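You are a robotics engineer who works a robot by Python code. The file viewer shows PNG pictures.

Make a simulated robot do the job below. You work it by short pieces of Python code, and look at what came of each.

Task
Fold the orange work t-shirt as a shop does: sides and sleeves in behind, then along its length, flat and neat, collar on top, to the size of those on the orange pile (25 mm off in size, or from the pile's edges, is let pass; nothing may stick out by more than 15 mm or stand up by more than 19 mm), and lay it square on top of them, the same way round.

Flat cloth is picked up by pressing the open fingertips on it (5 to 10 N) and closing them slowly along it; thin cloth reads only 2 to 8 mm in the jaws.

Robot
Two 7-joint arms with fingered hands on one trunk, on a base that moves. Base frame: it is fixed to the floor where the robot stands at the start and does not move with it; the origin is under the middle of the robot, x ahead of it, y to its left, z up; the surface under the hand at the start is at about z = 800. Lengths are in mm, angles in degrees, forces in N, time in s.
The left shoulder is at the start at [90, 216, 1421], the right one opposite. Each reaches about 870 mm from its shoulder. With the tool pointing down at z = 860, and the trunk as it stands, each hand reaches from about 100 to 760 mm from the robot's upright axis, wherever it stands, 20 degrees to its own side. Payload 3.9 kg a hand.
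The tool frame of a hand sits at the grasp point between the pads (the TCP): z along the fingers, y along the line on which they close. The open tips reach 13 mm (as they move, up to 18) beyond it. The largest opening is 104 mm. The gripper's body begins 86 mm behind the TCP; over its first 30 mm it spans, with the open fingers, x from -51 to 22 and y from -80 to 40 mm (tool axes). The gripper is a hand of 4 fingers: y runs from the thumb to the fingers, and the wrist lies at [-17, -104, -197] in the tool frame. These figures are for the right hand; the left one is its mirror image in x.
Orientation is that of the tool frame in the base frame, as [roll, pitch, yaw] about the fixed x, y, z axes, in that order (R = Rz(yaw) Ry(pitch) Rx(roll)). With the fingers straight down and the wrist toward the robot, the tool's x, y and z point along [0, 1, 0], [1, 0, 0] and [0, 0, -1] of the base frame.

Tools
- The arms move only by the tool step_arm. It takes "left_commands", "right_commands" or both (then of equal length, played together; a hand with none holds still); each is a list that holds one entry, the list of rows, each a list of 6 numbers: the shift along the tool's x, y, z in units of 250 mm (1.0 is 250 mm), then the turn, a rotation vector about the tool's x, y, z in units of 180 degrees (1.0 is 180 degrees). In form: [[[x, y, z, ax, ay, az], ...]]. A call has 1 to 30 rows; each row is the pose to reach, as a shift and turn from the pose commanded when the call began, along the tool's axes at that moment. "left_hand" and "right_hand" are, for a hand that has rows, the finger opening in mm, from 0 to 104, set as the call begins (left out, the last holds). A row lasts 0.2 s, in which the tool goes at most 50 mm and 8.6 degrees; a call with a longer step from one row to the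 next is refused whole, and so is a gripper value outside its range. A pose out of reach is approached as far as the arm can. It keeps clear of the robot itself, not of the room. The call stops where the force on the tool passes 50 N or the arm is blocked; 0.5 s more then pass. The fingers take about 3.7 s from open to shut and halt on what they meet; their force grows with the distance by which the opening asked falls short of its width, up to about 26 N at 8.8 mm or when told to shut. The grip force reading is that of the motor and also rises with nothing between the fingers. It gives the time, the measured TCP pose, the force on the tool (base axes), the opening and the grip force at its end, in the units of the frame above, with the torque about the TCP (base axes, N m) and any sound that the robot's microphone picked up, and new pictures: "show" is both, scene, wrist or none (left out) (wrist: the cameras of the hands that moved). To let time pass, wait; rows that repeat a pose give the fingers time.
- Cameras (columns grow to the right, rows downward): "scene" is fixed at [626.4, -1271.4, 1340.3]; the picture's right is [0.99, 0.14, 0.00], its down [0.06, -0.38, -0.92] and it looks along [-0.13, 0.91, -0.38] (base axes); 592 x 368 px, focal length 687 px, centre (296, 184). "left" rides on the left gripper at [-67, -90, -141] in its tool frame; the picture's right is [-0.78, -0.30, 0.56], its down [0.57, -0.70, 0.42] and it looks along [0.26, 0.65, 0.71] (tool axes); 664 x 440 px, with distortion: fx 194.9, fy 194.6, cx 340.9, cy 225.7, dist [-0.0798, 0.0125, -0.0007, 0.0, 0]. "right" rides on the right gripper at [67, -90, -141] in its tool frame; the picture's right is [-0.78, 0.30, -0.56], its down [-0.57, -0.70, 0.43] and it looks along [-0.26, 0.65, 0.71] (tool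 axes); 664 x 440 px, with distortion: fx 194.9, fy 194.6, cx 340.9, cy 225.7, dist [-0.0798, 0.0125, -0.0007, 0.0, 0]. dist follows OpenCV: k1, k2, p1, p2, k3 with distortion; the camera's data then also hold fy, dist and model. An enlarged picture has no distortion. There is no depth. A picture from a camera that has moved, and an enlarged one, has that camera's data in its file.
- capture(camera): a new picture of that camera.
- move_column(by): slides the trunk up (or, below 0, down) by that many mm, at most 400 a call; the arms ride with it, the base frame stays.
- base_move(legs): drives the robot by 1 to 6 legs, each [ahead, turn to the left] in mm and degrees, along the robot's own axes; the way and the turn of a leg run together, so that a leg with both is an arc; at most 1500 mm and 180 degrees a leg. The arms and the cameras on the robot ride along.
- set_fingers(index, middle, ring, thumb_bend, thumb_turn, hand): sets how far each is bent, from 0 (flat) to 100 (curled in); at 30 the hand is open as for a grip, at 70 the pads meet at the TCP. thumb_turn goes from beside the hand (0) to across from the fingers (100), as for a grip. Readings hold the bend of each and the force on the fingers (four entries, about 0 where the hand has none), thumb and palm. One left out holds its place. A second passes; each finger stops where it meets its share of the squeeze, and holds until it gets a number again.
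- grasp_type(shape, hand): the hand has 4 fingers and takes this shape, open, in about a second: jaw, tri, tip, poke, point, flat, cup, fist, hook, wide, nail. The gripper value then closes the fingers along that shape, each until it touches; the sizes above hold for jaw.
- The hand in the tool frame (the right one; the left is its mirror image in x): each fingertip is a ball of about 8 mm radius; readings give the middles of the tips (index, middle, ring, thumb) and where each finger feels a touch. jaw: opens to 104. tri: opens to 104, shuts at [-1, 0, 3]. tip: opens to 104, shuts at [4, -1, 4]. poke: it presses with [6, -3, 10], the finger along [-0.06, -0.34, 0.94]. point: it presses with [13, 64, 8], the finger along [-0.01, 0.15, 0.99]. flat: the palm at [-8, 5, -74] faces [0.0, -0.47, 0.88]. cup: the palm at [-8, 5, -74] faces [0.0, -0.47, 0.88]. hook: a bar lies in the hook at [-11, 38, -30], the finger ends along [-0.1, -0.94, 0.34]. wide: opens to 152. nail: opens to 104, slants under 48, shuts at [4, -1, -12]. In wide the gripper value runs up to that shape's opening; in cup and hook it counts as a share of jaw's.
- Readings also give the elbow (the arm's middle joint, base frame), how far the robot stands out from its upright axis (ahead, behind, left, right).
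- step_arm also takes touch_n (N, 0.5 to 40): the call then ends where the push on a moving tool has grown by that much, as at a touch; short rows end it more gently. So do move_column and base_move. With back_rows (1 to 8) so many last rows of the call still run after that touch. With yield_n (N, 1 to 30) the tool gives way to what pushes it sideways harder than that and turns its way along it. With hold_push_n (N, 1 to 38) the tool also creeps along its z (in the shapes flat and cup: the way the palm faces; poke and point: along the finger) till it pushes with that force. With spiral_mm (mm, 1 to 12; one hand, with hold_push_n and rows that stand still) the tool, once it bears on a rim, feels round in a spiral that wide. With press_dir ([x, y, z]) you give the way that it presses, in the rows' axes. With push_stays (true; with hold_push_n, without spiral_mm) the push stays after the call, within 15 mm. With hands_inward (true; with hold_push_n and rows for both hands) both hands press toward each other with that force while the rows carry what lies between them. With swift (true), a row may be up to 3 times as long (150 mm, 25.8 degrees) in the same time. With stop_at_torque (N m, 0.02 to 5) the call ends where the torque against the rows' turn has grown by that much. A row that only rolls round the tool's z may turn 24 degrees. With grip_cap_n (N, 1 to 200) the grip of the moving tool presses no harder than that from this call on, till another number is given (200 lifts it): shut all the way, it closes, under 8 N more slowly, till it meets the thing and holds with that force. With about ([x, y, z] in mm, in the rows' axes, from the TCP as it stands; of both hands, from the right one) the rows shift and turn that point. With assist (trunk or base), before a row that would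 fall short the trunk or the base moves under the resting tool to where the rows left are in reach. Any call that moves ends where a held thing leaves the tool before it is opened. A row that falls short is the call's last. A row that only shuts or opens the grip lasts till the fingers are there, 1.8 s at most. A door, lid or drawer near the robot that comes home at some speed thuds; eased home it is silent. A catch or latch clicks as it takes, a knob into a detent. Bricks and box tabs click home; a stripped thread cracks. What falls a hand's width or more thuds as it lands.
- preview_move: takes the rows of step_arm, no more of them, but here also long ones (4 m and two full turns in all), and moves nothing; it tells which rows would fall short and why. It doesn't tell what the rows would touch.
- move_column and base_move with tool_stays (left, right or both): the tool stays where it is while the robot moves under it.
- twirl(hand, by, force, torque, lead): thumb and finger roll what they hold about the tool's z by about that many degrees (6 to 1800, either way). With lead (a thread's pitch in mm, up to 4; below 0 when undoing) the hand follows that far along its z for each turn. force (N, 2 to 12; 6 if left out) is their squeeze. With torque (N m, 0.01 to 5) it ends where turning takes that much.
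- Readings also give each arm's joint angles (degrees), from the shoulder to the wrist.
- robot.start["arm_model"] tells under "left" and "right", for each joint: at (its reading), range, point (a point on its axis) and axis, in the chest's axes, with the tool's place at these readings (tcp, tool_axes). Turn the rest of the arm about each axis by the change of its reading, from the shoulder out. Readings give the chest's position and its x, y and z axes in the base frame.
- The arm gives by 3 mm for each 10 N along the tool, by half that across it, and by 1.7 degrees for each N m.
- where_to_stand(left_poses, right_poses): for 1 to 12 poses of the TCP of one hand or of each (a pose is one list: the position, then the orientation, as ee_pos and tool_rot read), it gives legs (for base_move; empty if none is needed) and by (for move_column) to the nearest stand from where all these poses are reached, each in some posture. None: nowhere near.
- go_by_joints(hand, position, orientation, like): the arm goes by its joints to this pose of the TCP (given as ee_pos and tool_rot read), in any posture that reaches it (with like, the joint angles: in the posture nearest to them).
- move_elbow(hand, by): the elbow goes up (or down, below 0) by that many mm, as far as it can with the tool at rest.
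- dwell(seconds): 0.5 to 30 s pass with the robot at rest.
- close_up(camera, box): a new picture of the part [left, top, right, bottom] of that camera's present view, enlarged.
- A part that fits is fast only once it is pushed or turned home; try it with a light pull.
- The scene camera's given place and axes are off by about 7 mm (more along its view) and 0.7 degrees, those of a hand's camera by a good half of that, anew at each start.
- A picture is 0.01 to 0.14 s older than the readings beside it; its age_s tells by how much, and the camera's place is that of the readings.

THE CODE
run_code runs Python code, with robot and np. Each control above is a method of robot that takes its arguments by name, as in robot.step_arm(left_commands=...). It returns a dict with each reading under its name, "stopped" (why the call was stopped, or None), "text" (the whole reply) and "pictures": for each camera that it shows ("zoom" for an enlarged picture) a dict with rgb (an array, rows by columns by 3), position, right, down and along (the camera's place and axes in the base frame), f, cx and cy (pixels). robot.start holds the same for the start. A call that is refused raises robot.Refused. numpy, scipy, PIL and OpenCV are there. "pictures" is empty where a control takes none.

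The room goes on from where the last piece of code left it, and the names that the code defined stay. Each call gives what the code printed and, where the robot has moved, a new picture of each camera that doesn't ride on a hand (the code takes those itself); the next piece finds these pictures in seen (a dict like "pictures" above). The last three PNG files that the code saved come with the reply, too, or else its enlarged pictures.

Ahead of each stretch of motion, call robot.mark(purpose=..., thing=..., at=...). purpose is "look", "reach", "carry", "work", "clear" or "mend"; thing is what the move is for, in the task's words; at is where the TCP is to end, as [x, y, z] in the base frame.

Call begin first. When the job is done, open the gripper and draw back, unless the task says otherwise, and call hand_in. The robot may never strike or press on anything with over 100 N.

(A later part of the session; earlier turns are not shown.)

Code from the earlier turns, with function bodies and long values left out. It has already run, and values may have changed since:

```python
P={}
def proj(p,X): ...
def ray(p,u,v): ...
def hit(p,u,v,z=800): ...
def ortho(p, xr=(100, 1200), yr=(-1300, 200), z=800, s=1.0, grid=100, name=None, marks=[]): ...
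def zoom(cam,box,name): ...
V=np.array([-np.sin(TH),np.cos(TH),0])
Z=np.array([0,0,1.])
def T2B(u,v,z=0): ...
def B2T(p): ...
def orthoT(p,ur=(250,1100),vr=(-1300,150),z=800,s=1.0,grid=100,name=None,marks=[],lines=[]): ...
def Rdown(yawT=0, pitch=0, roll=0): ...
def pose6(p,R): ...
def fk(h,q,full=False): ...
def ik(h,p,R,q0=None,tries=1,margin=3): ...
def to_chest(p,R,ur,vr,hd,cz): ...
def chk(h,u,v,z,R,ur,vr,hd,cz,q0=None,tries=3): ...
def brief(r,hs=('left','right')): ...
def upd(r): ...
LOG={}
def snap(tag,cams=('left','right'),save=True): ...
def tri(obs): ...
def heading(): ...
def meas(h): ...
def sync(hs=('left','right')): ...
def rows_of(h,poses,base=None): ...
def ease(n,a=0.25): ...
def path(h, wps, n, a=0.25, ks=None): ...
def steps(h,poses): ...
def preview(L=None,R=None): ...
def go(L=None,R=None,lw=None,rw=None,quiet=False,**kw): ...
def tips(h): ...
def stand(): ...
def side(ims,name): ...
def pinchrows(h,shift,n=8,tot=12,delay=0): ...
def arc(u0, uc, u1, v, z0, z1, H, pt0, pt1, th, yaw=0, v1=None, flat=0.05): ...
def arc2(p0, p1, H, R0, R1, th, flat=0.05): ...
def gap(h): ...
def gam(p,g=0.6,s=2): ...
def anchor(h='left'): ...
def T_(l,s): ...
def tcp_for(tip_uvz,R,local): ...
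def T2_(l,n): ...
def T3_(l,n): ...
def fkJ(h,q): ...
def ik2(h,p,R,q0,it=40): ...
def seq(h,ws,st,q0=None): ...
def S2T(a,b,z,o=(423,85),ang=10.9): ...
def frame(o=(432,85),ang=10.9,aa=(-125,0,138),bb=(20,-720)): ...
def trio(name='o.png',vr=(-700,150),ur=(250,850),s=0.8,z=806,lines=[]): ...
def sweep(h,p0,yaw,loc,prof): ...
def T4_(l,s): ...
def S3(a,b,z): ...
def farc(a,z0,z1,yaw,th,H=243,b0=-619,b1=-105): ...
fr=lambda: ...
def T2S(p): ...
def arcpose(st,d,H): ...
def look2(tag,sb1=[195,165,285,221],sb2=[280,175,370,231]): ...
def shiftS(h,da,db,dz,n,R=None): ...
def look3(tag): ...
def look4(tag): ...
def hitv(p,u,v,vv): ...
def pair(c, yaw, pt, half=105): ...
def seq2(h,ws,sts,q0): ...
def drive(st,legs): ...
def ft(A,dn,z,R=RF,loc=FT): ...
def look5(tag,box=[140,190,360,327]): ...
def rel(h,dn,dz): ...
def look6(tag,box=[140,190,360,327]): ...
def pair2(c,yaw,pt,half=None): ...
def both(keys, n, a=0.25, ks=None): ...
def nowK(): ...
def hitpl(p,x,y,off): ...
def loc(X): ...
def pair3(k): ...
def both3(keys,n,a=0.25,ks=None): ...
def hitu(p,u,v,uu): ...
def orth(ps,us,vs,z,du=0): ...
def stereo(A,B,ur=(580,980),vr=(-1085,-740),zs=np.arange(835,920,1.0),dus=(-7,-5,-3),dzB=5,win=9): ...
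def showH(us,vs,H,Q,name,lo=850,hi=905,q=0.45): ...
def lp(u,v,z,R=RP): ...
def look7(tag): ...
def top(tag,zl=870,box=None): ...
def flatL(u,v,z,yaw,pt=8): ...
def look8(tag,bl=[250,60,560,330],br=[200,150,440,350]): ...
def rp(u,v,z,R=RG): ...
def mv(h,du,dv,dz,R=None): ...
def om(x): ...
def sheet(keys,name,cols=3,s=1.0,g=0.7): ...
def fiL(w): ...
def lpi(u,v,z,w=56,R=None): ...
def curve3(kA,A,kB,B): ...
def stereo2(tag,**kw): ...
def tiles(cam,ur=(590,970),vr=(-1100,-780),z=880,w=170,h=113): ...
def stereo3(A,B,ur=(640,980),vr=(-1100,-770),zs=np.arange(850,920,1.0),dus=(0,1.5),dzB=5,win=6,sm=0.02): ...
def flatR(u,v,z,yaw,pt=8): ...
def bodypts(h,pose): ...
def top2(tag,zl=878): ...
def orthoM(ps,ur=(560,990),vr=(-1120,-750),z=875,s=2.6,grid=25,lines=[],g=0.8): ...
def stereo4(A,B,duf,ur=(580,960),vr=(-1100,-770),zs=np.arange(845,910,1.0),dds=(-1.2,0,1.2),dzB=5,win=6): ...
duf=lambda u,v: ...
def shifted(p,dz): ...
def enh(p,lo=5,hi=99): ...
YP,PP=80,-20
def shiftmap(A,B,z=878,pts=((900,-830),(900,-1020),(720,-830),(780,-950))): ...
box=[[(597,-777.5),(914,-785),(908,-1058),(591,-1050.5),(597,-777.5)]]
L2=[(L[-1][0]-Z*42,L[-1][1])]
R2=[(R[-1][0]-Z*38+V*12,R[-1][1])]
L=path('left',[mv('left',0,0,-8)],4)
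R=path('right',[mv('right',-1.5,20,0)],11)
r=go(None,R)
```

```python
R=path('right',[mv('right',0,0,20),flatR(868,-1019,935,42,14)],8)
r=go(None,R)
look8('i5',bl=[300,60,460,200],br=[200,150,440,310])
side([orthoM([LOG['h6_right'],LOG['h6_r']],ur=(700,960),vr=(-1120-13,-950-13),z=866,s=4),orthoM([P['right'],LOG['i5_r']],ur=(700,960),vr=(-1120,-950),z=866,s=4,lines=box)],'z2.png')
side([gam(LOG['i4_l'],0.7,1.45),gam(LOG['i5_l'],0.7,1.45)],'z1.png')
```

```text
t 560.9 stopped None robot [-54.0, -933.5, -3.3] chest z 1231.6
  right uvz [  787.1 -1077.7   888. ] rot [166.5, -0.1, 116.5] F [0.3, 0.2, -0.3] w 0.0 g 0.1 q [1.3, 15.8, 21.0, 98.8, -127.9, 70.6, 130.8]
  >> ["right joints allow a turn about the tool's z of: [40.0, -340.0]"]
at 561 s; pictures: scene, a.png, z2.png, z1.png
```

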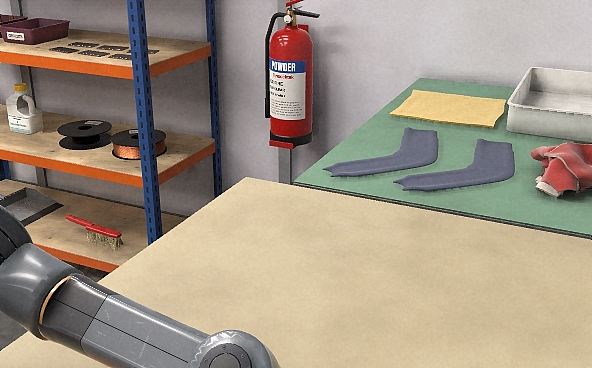

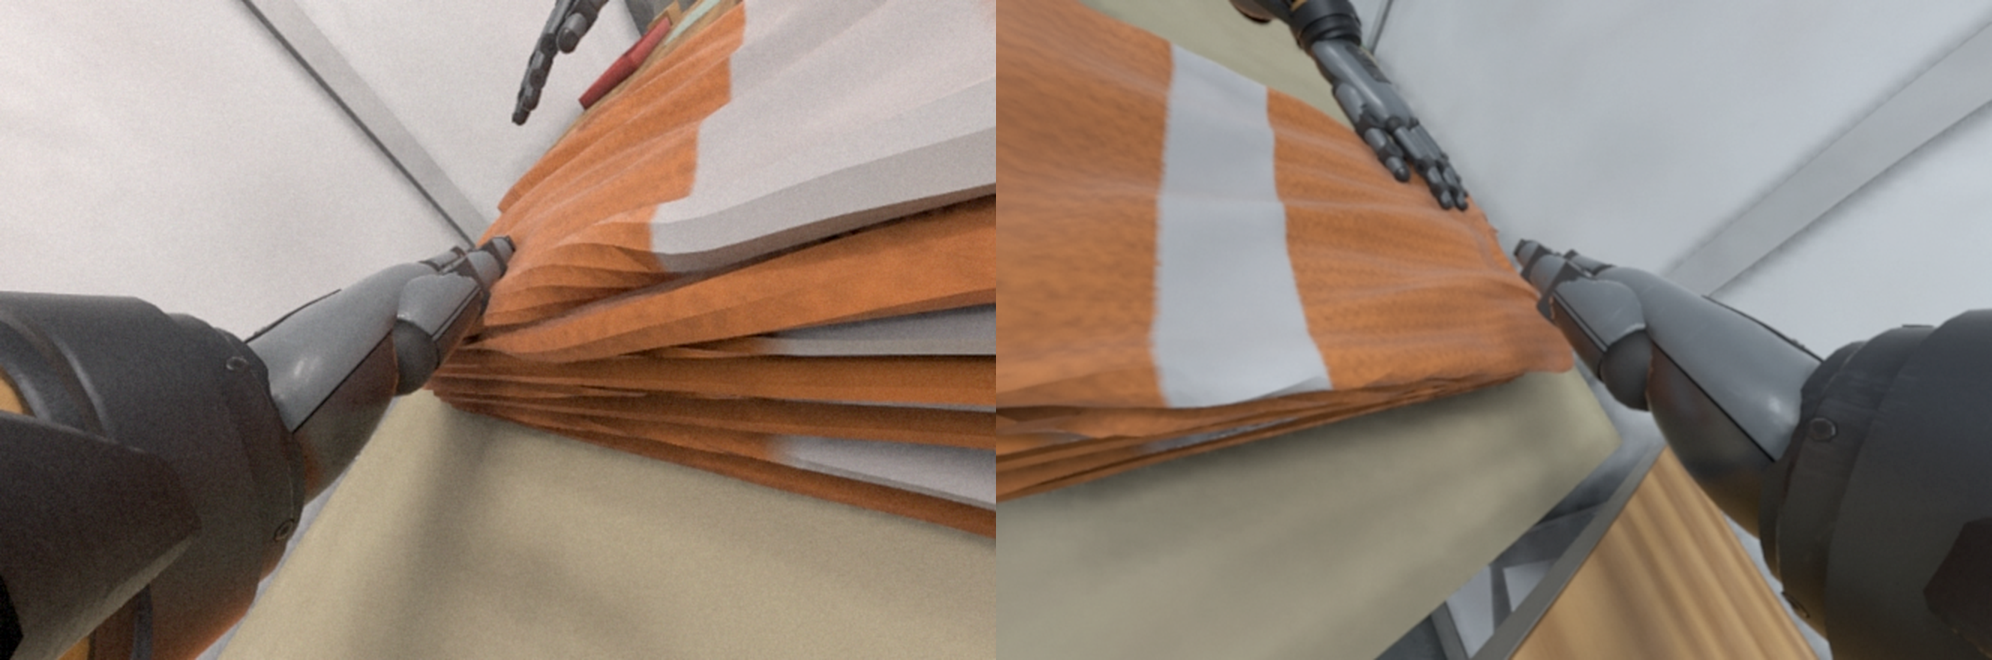

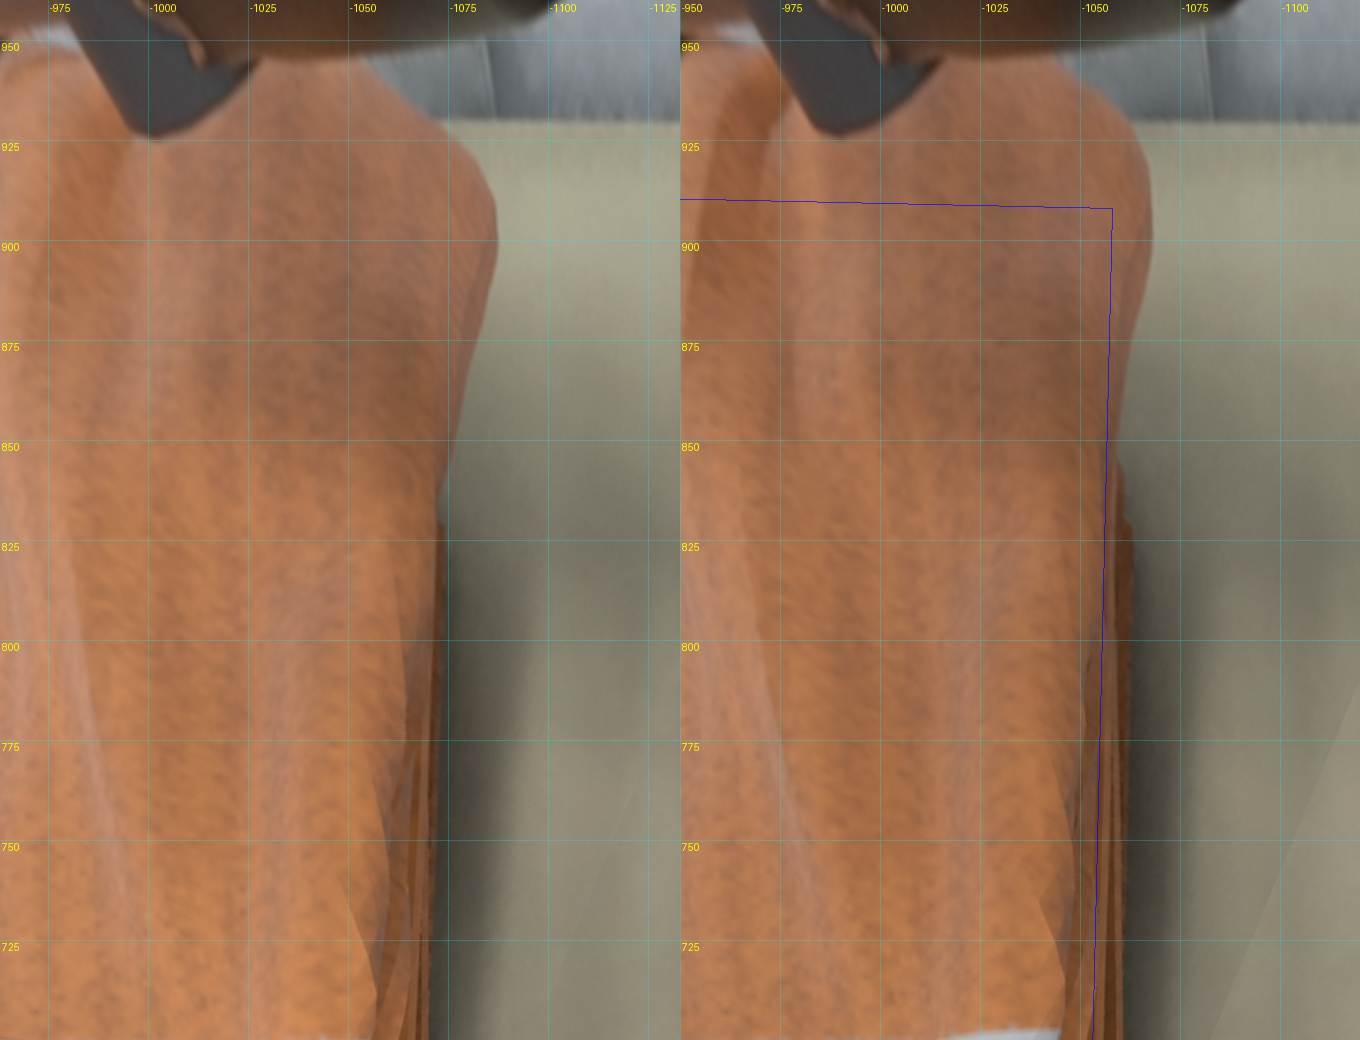

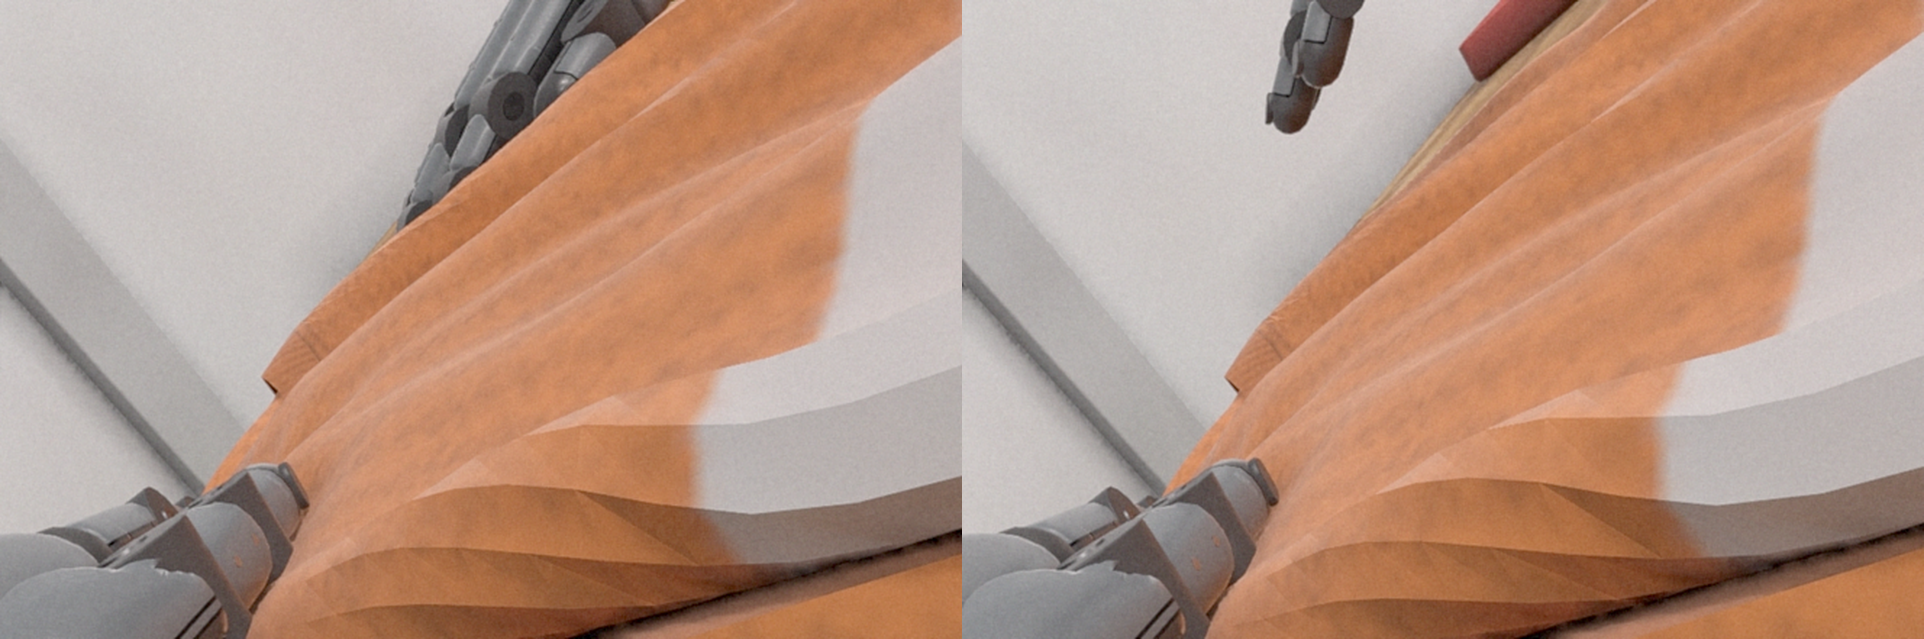

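```python
robot.mark(purpose='clear',thing='orange work t-shirt',at=list(map(float,T2B(830,-712,1005))))
L=path('left',[mv('left',0,0,35),((830,-712,1005),Rdown(-10,-2))],14)
R=path('right',[((830,-1120,1010),Rdown(10,-2))],14)
r=go(L,R)
top2('i6',zl=875)
side([orthoM(LOG['i6_TA'],z=868,lines=box,ur=(620,990),vr=(-1110,-740)),orthoM(LOG['i6_TB'],z=873,lines=box,ur=(620,990),vr=(-1110,-740))],'o.png')
us,vs,H,Q=stereo4(LOG['i6_TA'],LOG['i6_TB'],lambda u,v:0.5+(u-800)*0.014-0.002*(-930-v),ur=(620,960),vr=(-1090,-760),dds=(-1.5,0,1.5))
showH(us,vs,H,Q,'z1.png',lo=860,hi=900,q=0.2)
```

```text
t 564.2 stopped None robot [-54.0, -933.5, -3.3] chest z 1231.6
  left uvz [ 829.4 -711.8 1002.3] rot [-178.3, -0.2, 64.5] F [0.5, -0.7, -0.1] w 0.0 g 0.2 q [42.1, 9.4, -0.8, 82.2, -161.2, 87.1, 172.7]
  right uvz [  830.  -1119.3  1007.5] rot [-177.6, 0.5, 84.7] F [0.2, 1.3, 0.2] w 0.0 g 0.1 q [21.3, 24.3, 22.1, 103.3, -156.1, 96.7, 172.5]
  >> ["left joints allow a turn about the tool's z of: [80.0, 0.0]", "right joints allow a turn about the tool's z of: [0.0, -360.0]"]
[ 732. -763. 1145.] [  736. -1068.  1151.]
[[ 1.3  0.7  0.2 -0.1]
 [ 0.6  0.   0.1 -0.3]
 [ 0.3 -0.  -0.1 -0.1]
 [-1.1 -0.2 -1.  -1.5]
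 [-1.5 -1.5 -1.5 -1.5]]
at 564 s; pictures: scene, a.png, o.png, z1.png
```

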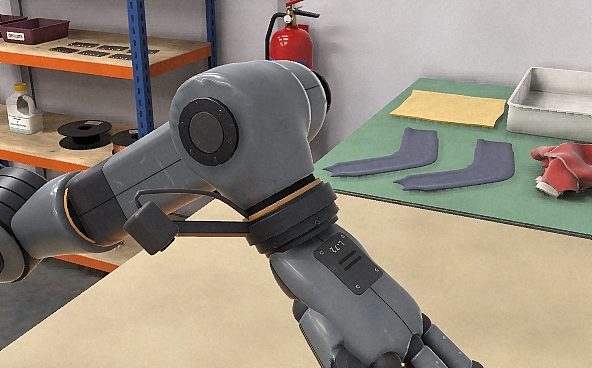

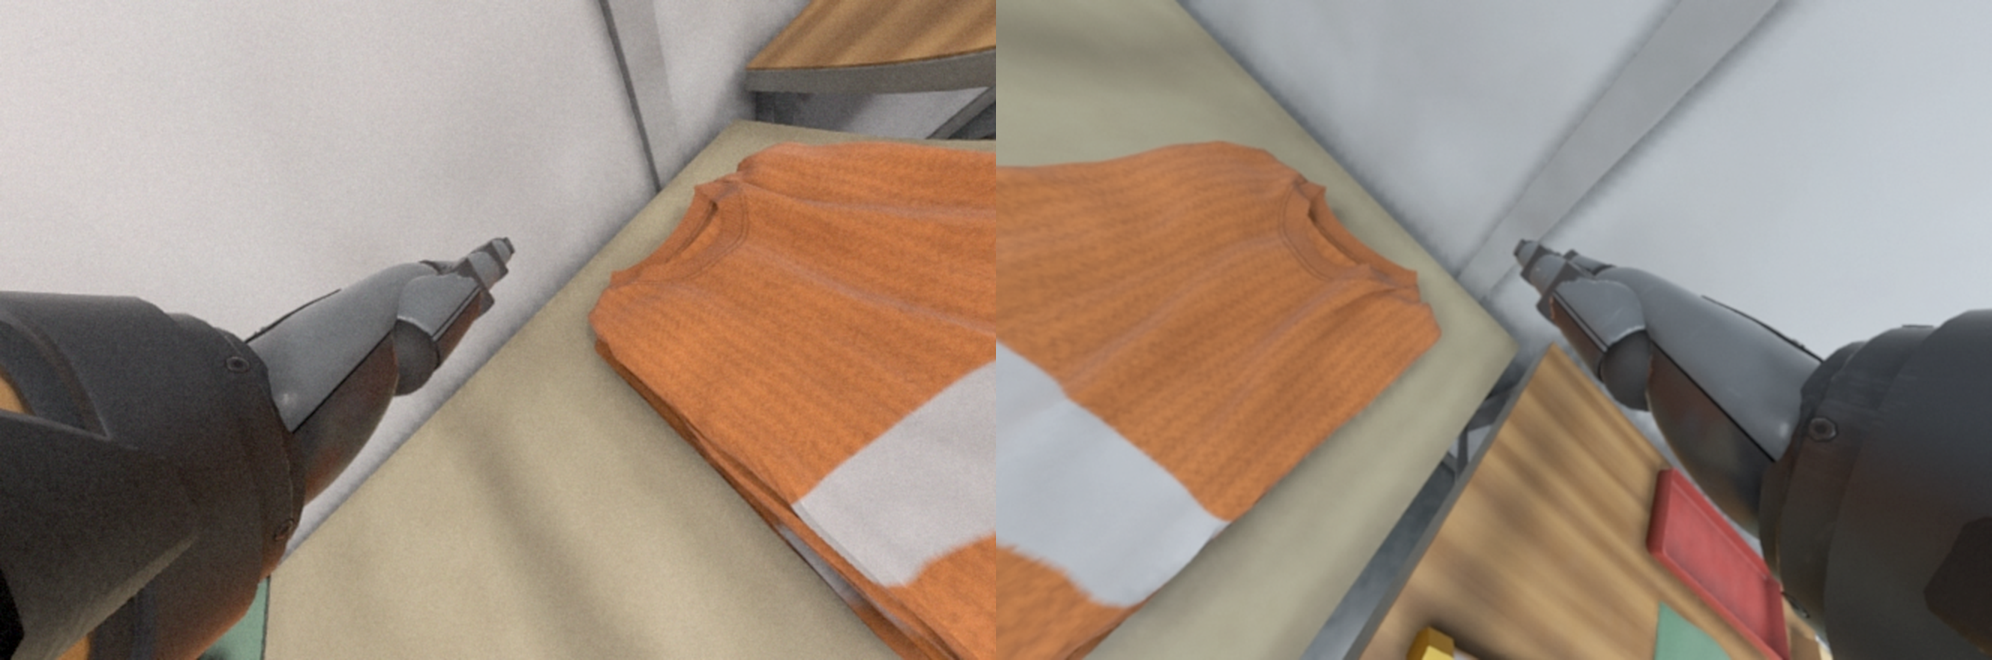

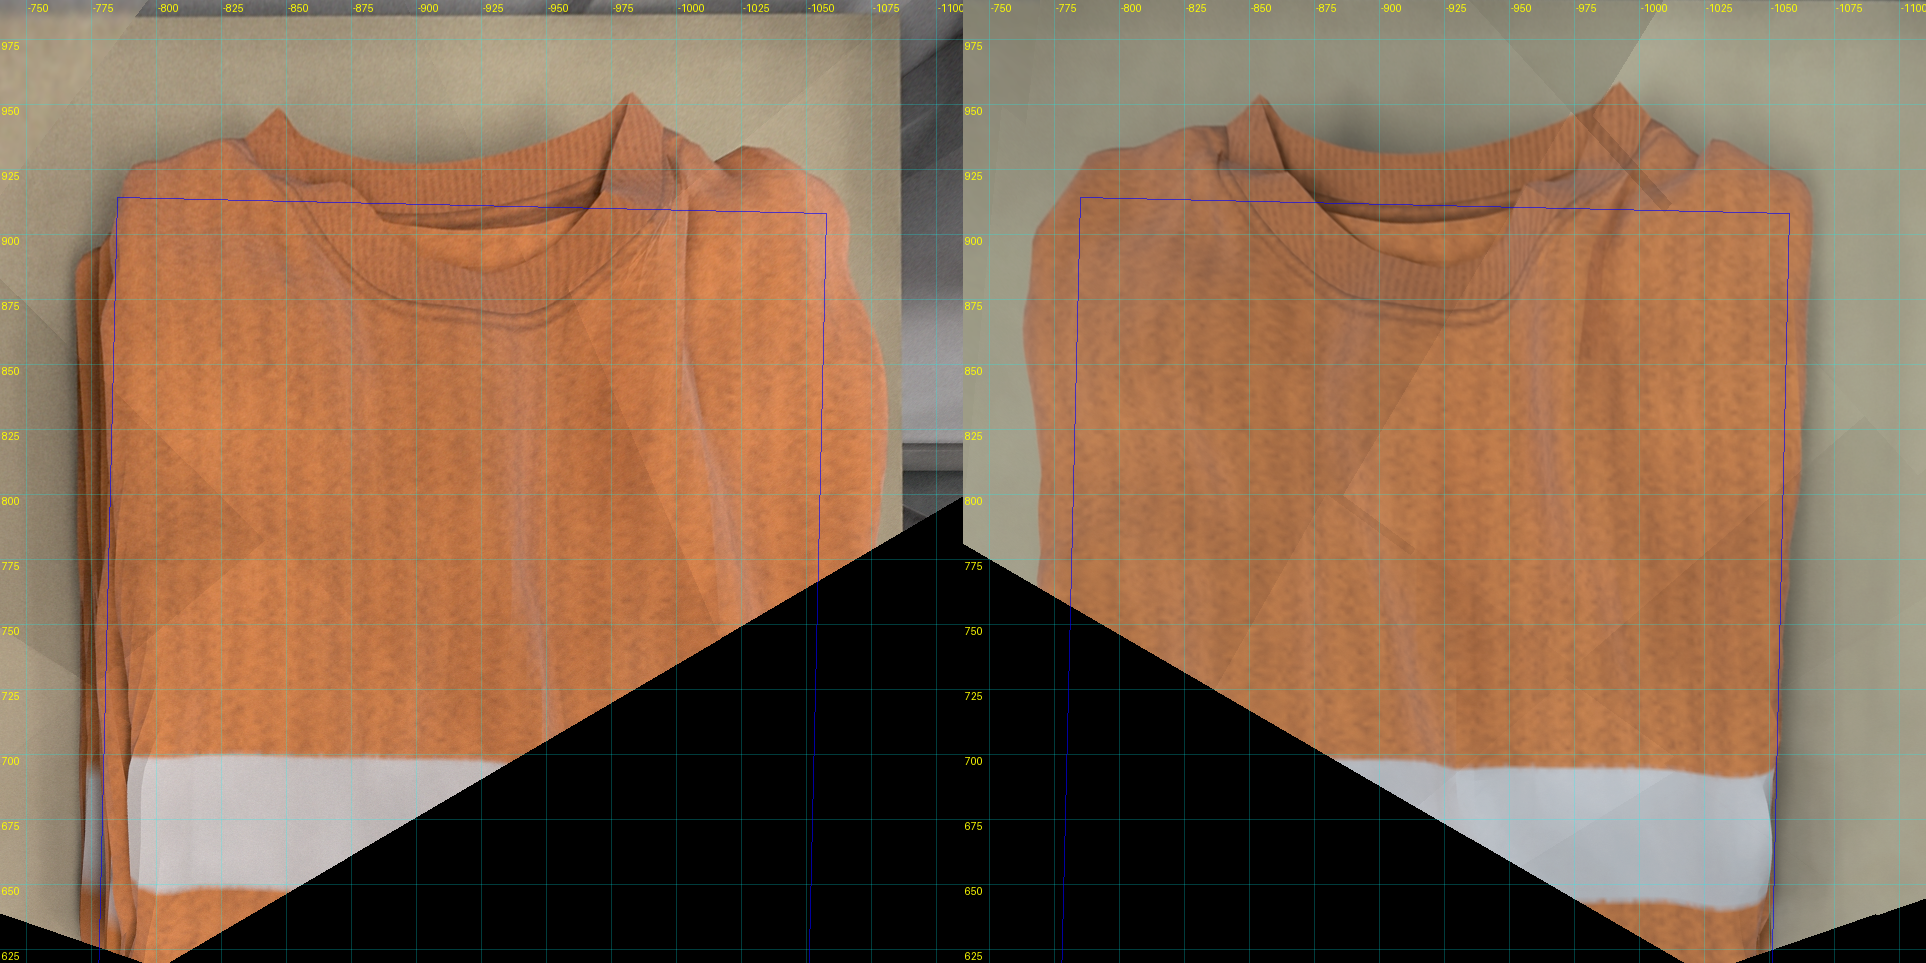

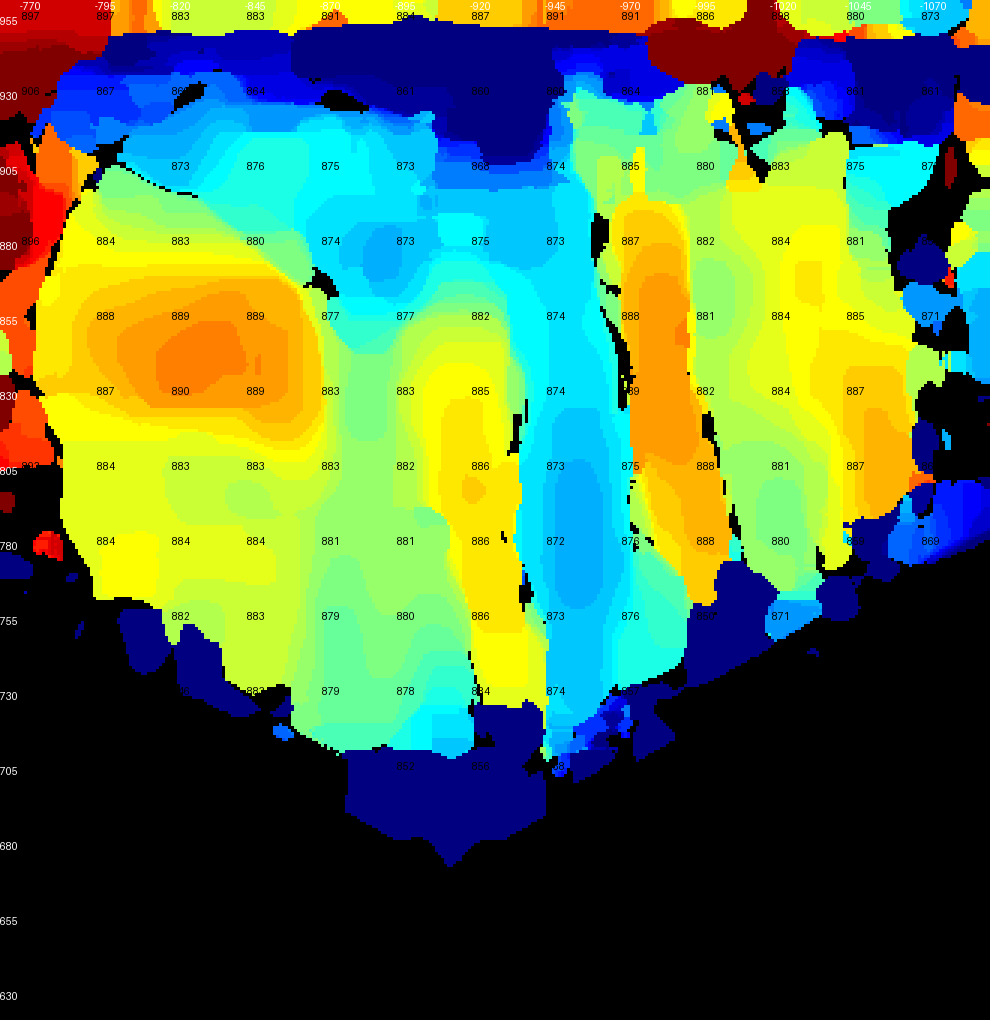

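```python
robot.mark(purpose='clear',thing='orange work t-shirt',at=list(map(float,T2B(660,-700,1050))))
L=path('left',[((660,-700,1050),Rdown(-36,6))],12)
R=path('right',[((660,-1135,1055),Rdown(36,6))],12)
preview(L,R); print(bodypts('left',L[-1]),bodypts('right',R[-1]))
```

```text
L steps [19.6  3. ]
R steps [19.6  3. ]
every row is in reach
left fingertips at the last pose, as now bent (base frame): [[493.0, -930.0, 1076.0], [523.0, -924.0, 1077.0], [539.0, -899.0, 1081.0], [449.0, -915.0, 1098.0]]
right fingertips at the last pose, as now bent (base frame): [[417.0, -1220.0, 1087.0], [437.0, -1243.0, 1084.0], [438.0, -1272.0, 1087.0], [369.0, -1213.0, 1106.0]]
{'cam': array([ 536., -693., 1181.]), 'wrist': array([ 570., -613., 1235.]), 'idx': array([ 725., -771., 1079.]), 'mid': array([ 750., -752., 1080.]), 'ring': array([ 759., -723., 1079.]), 'thumb': array([ 676., -764., 1096.])} {'cam': array([  536., -1142.,  1186.]), 'wrist': array([  570., -1222.,  1240.]), 'idx': array([  725., -1064.,  1084.]), 'mid': array([  750., -1083.,  1085.]), 'ring': array([  759., -1112.,  1084.]), 'thumb': array([  676., -1071.,  1101.])}
at 564 s; pictures: scene
```

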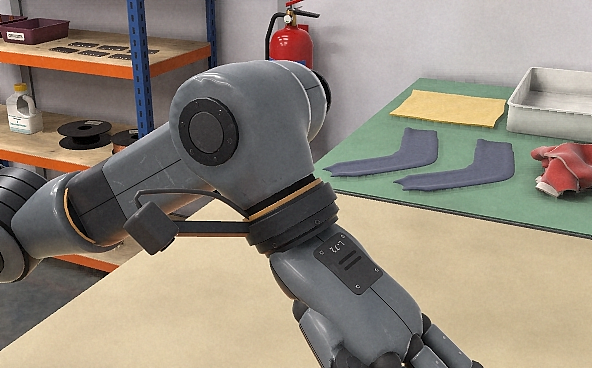

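```python
r=go(L,R)
top2('i7',zl=875)
side([orthoM(LOG['i7_TA'],z=872,lines=box,vr=(-1110,-740)),orthoM(LOG['i7_TB'],z=877,lines=box,vr=(-1110,-740))],'o.png')
side([orthoT(LOG[k],ur=(550,1050),vr=(-1450,-1150),z=865,s=2,grid=50) for k in ('c5_left','h3_left','i7_left')],'z1.png')
```

```text
t 567.1 stopped None robot [-54.0, -933.5, -3.3] chest z 1231.5
  left uvz [ 659.  -699.5 1046.4] rot [174.2, -0.2, 38.3] F [0.4, -0.5, -0.1] w 0.0 g 0.0 q [20.5, 20.4, 4.7, 116.5, -130.6, 97.4, 156.6]
  right uvz [  661.1 -1134.9  1053.5] rot [174.5, 0.2, 110.7] F [0.3, 0.8, 0.1] w 0.0 g 0.0 q [0.5, 21.7, 39.1, 130.4, -124.2, 105.9, 153.4]
  >> ["left joints allow a turn about the tool's z of: [350.0, -30.0]", "right joints allow a turn about the tool's z of: [30.0, -340.0]"]
[ 534. -691. 1176.] [  539. -1142.  1185.]
at 567 s; pictures: scene, a.png, o.png, z1.png
```

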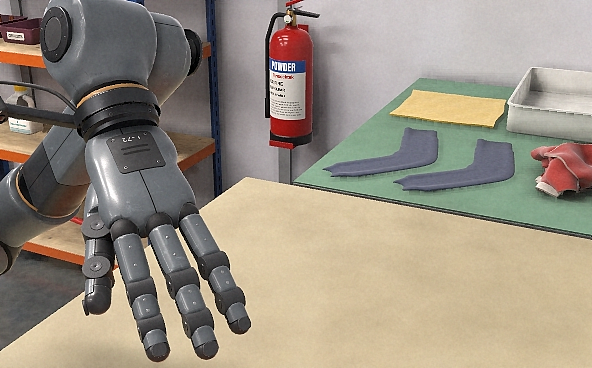

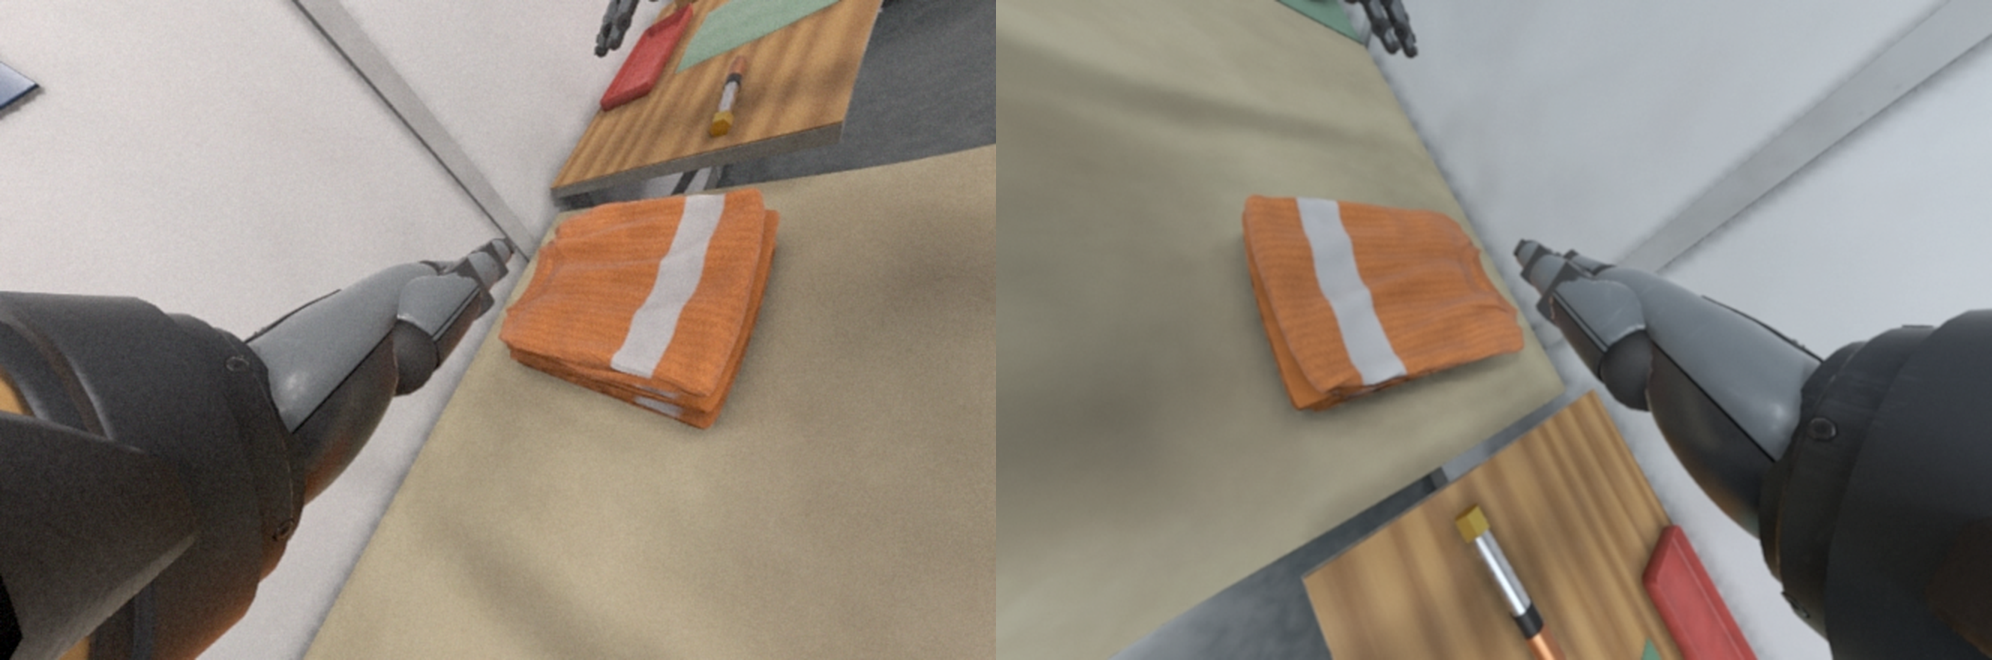

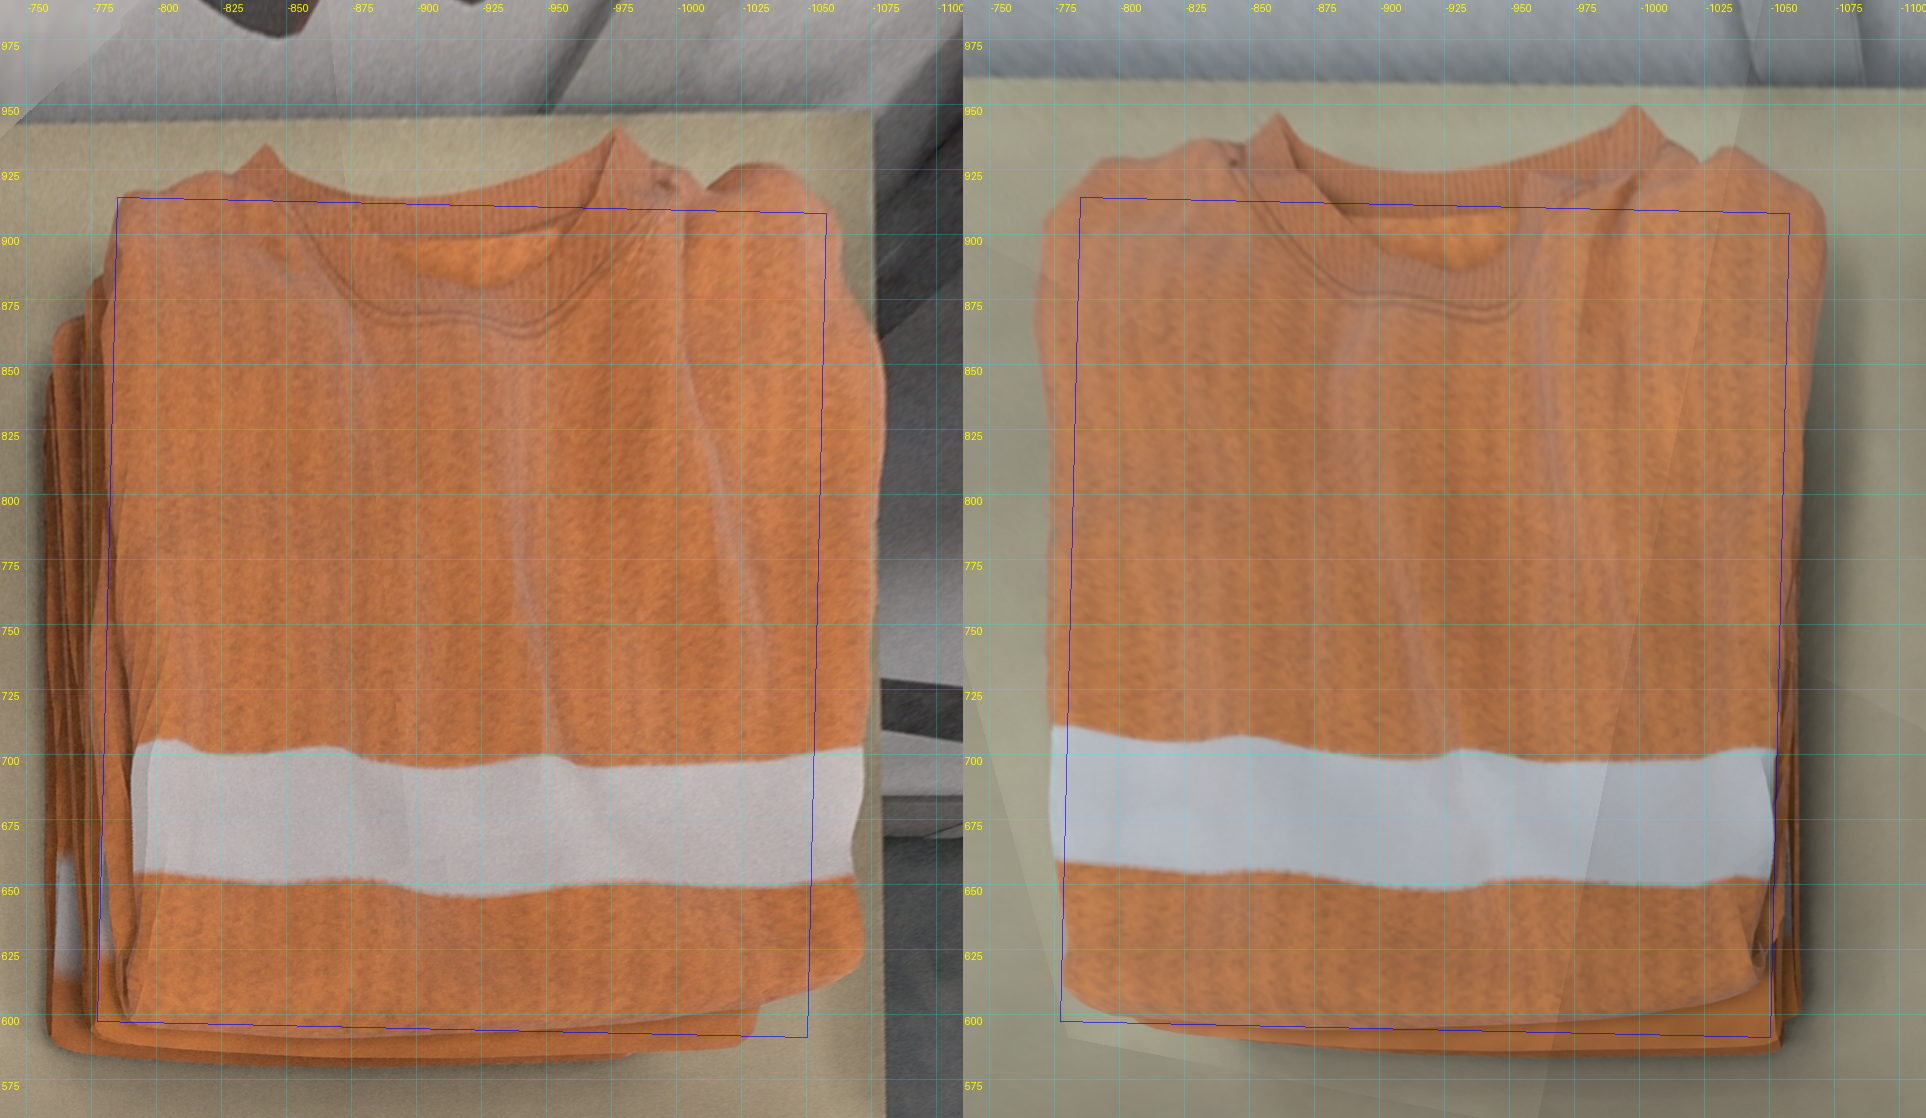

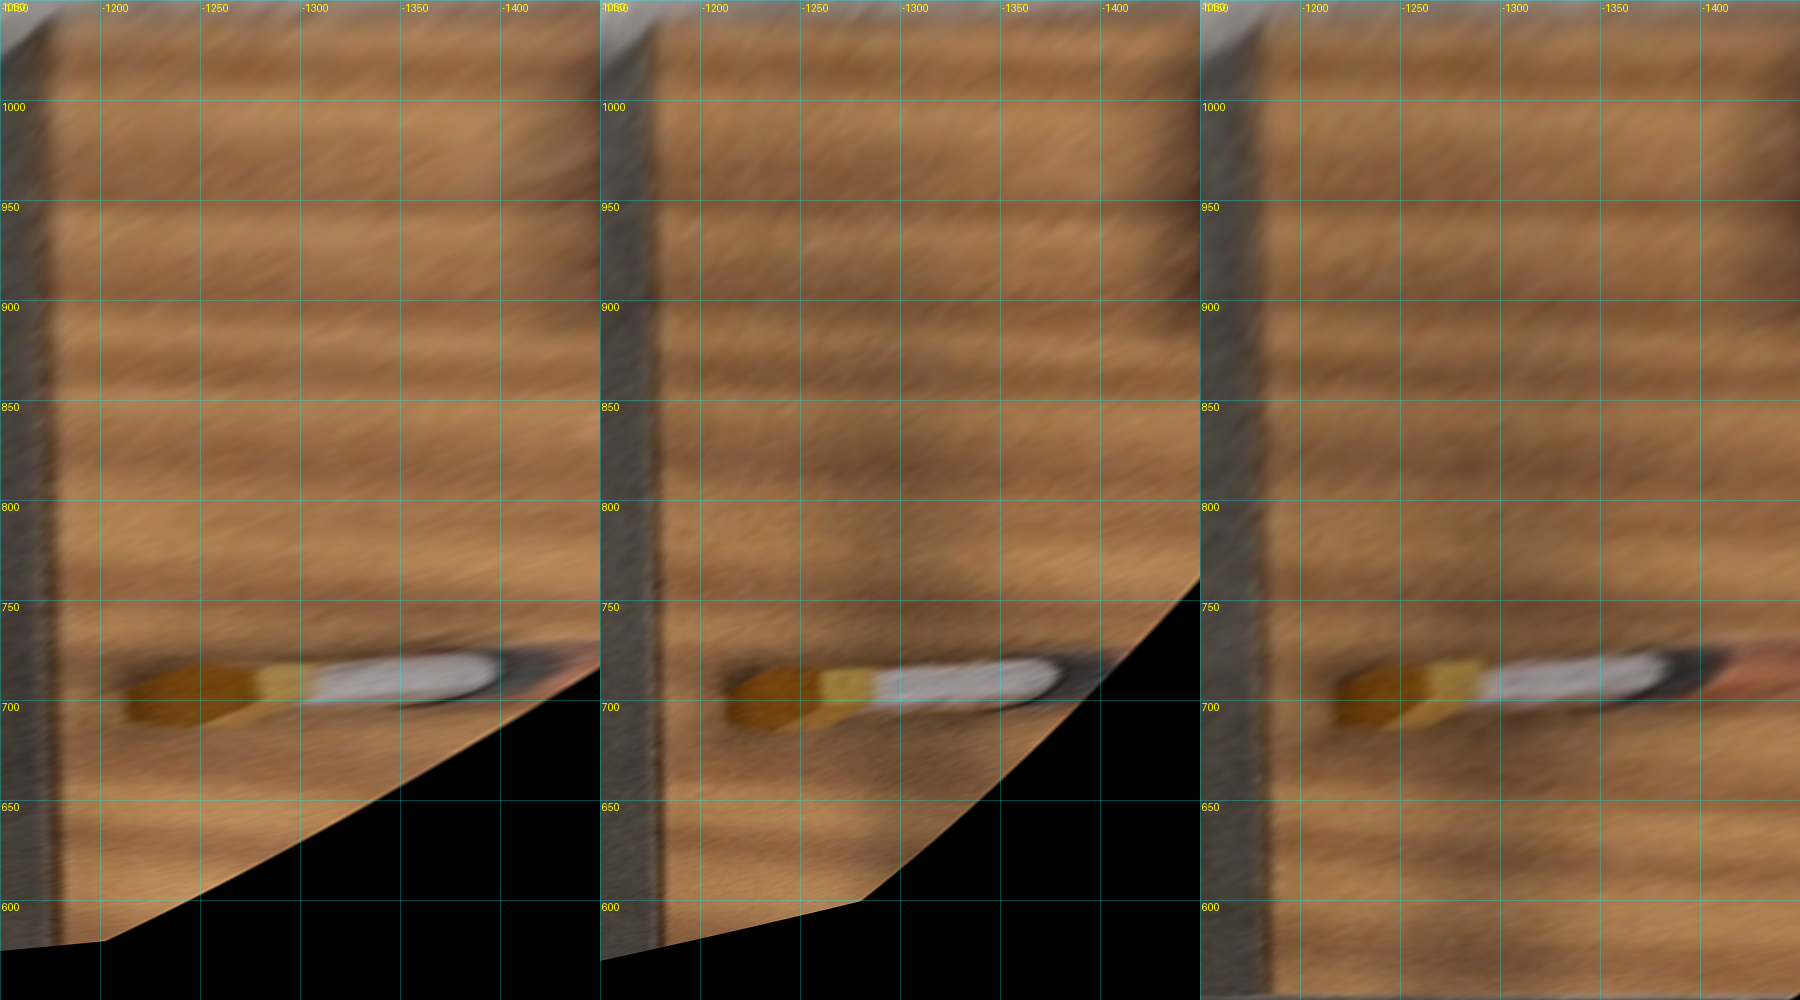

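```python
us,vs,H,Q=stereo4(LOG['i7_TA'],LOG['i7_TB'],lambda u,v:2.5+(u-700)*0.02+(v+930)*0.018,ur=(580,960),vr=(-1090,-760),dds=(-1.3,0,1.3))
showH(us,vs,H,Q,'z1.png',lo=860,hi=900,q=0.25)
m=(Q>0.4)&(us[:,None]>605)&(us[:,None]<895)&((us[:,None]<645)|(us[:,None]>710))&(vs[None]<-795)&(vs[None]>-1045)
print(m.sum(),np.percentile(H[m],[1,10,50,90,99]))
a=zoom('left',[320,105,540,300],'z.png'); b=zoom('right',[150,115,370,285],'z.png')
side([gam(a,0.8,1.4),gam(b,0.8,1.4)],'z2.png')
```

```text
[[ 0.4  1.1  0.7  0.1]
 [ 1.1  0.3  0.1 -0.1]
 [ 0.5  0.   0.  -0.1]
 [ 0.2  0.3  0.1 -0. ]
 [ 0.8  0.6  0.9  0.8]]
44216 [870. 872. 882. 887. 903.]
at 567 s; pictures: z1.png, z.png, z2.png
```

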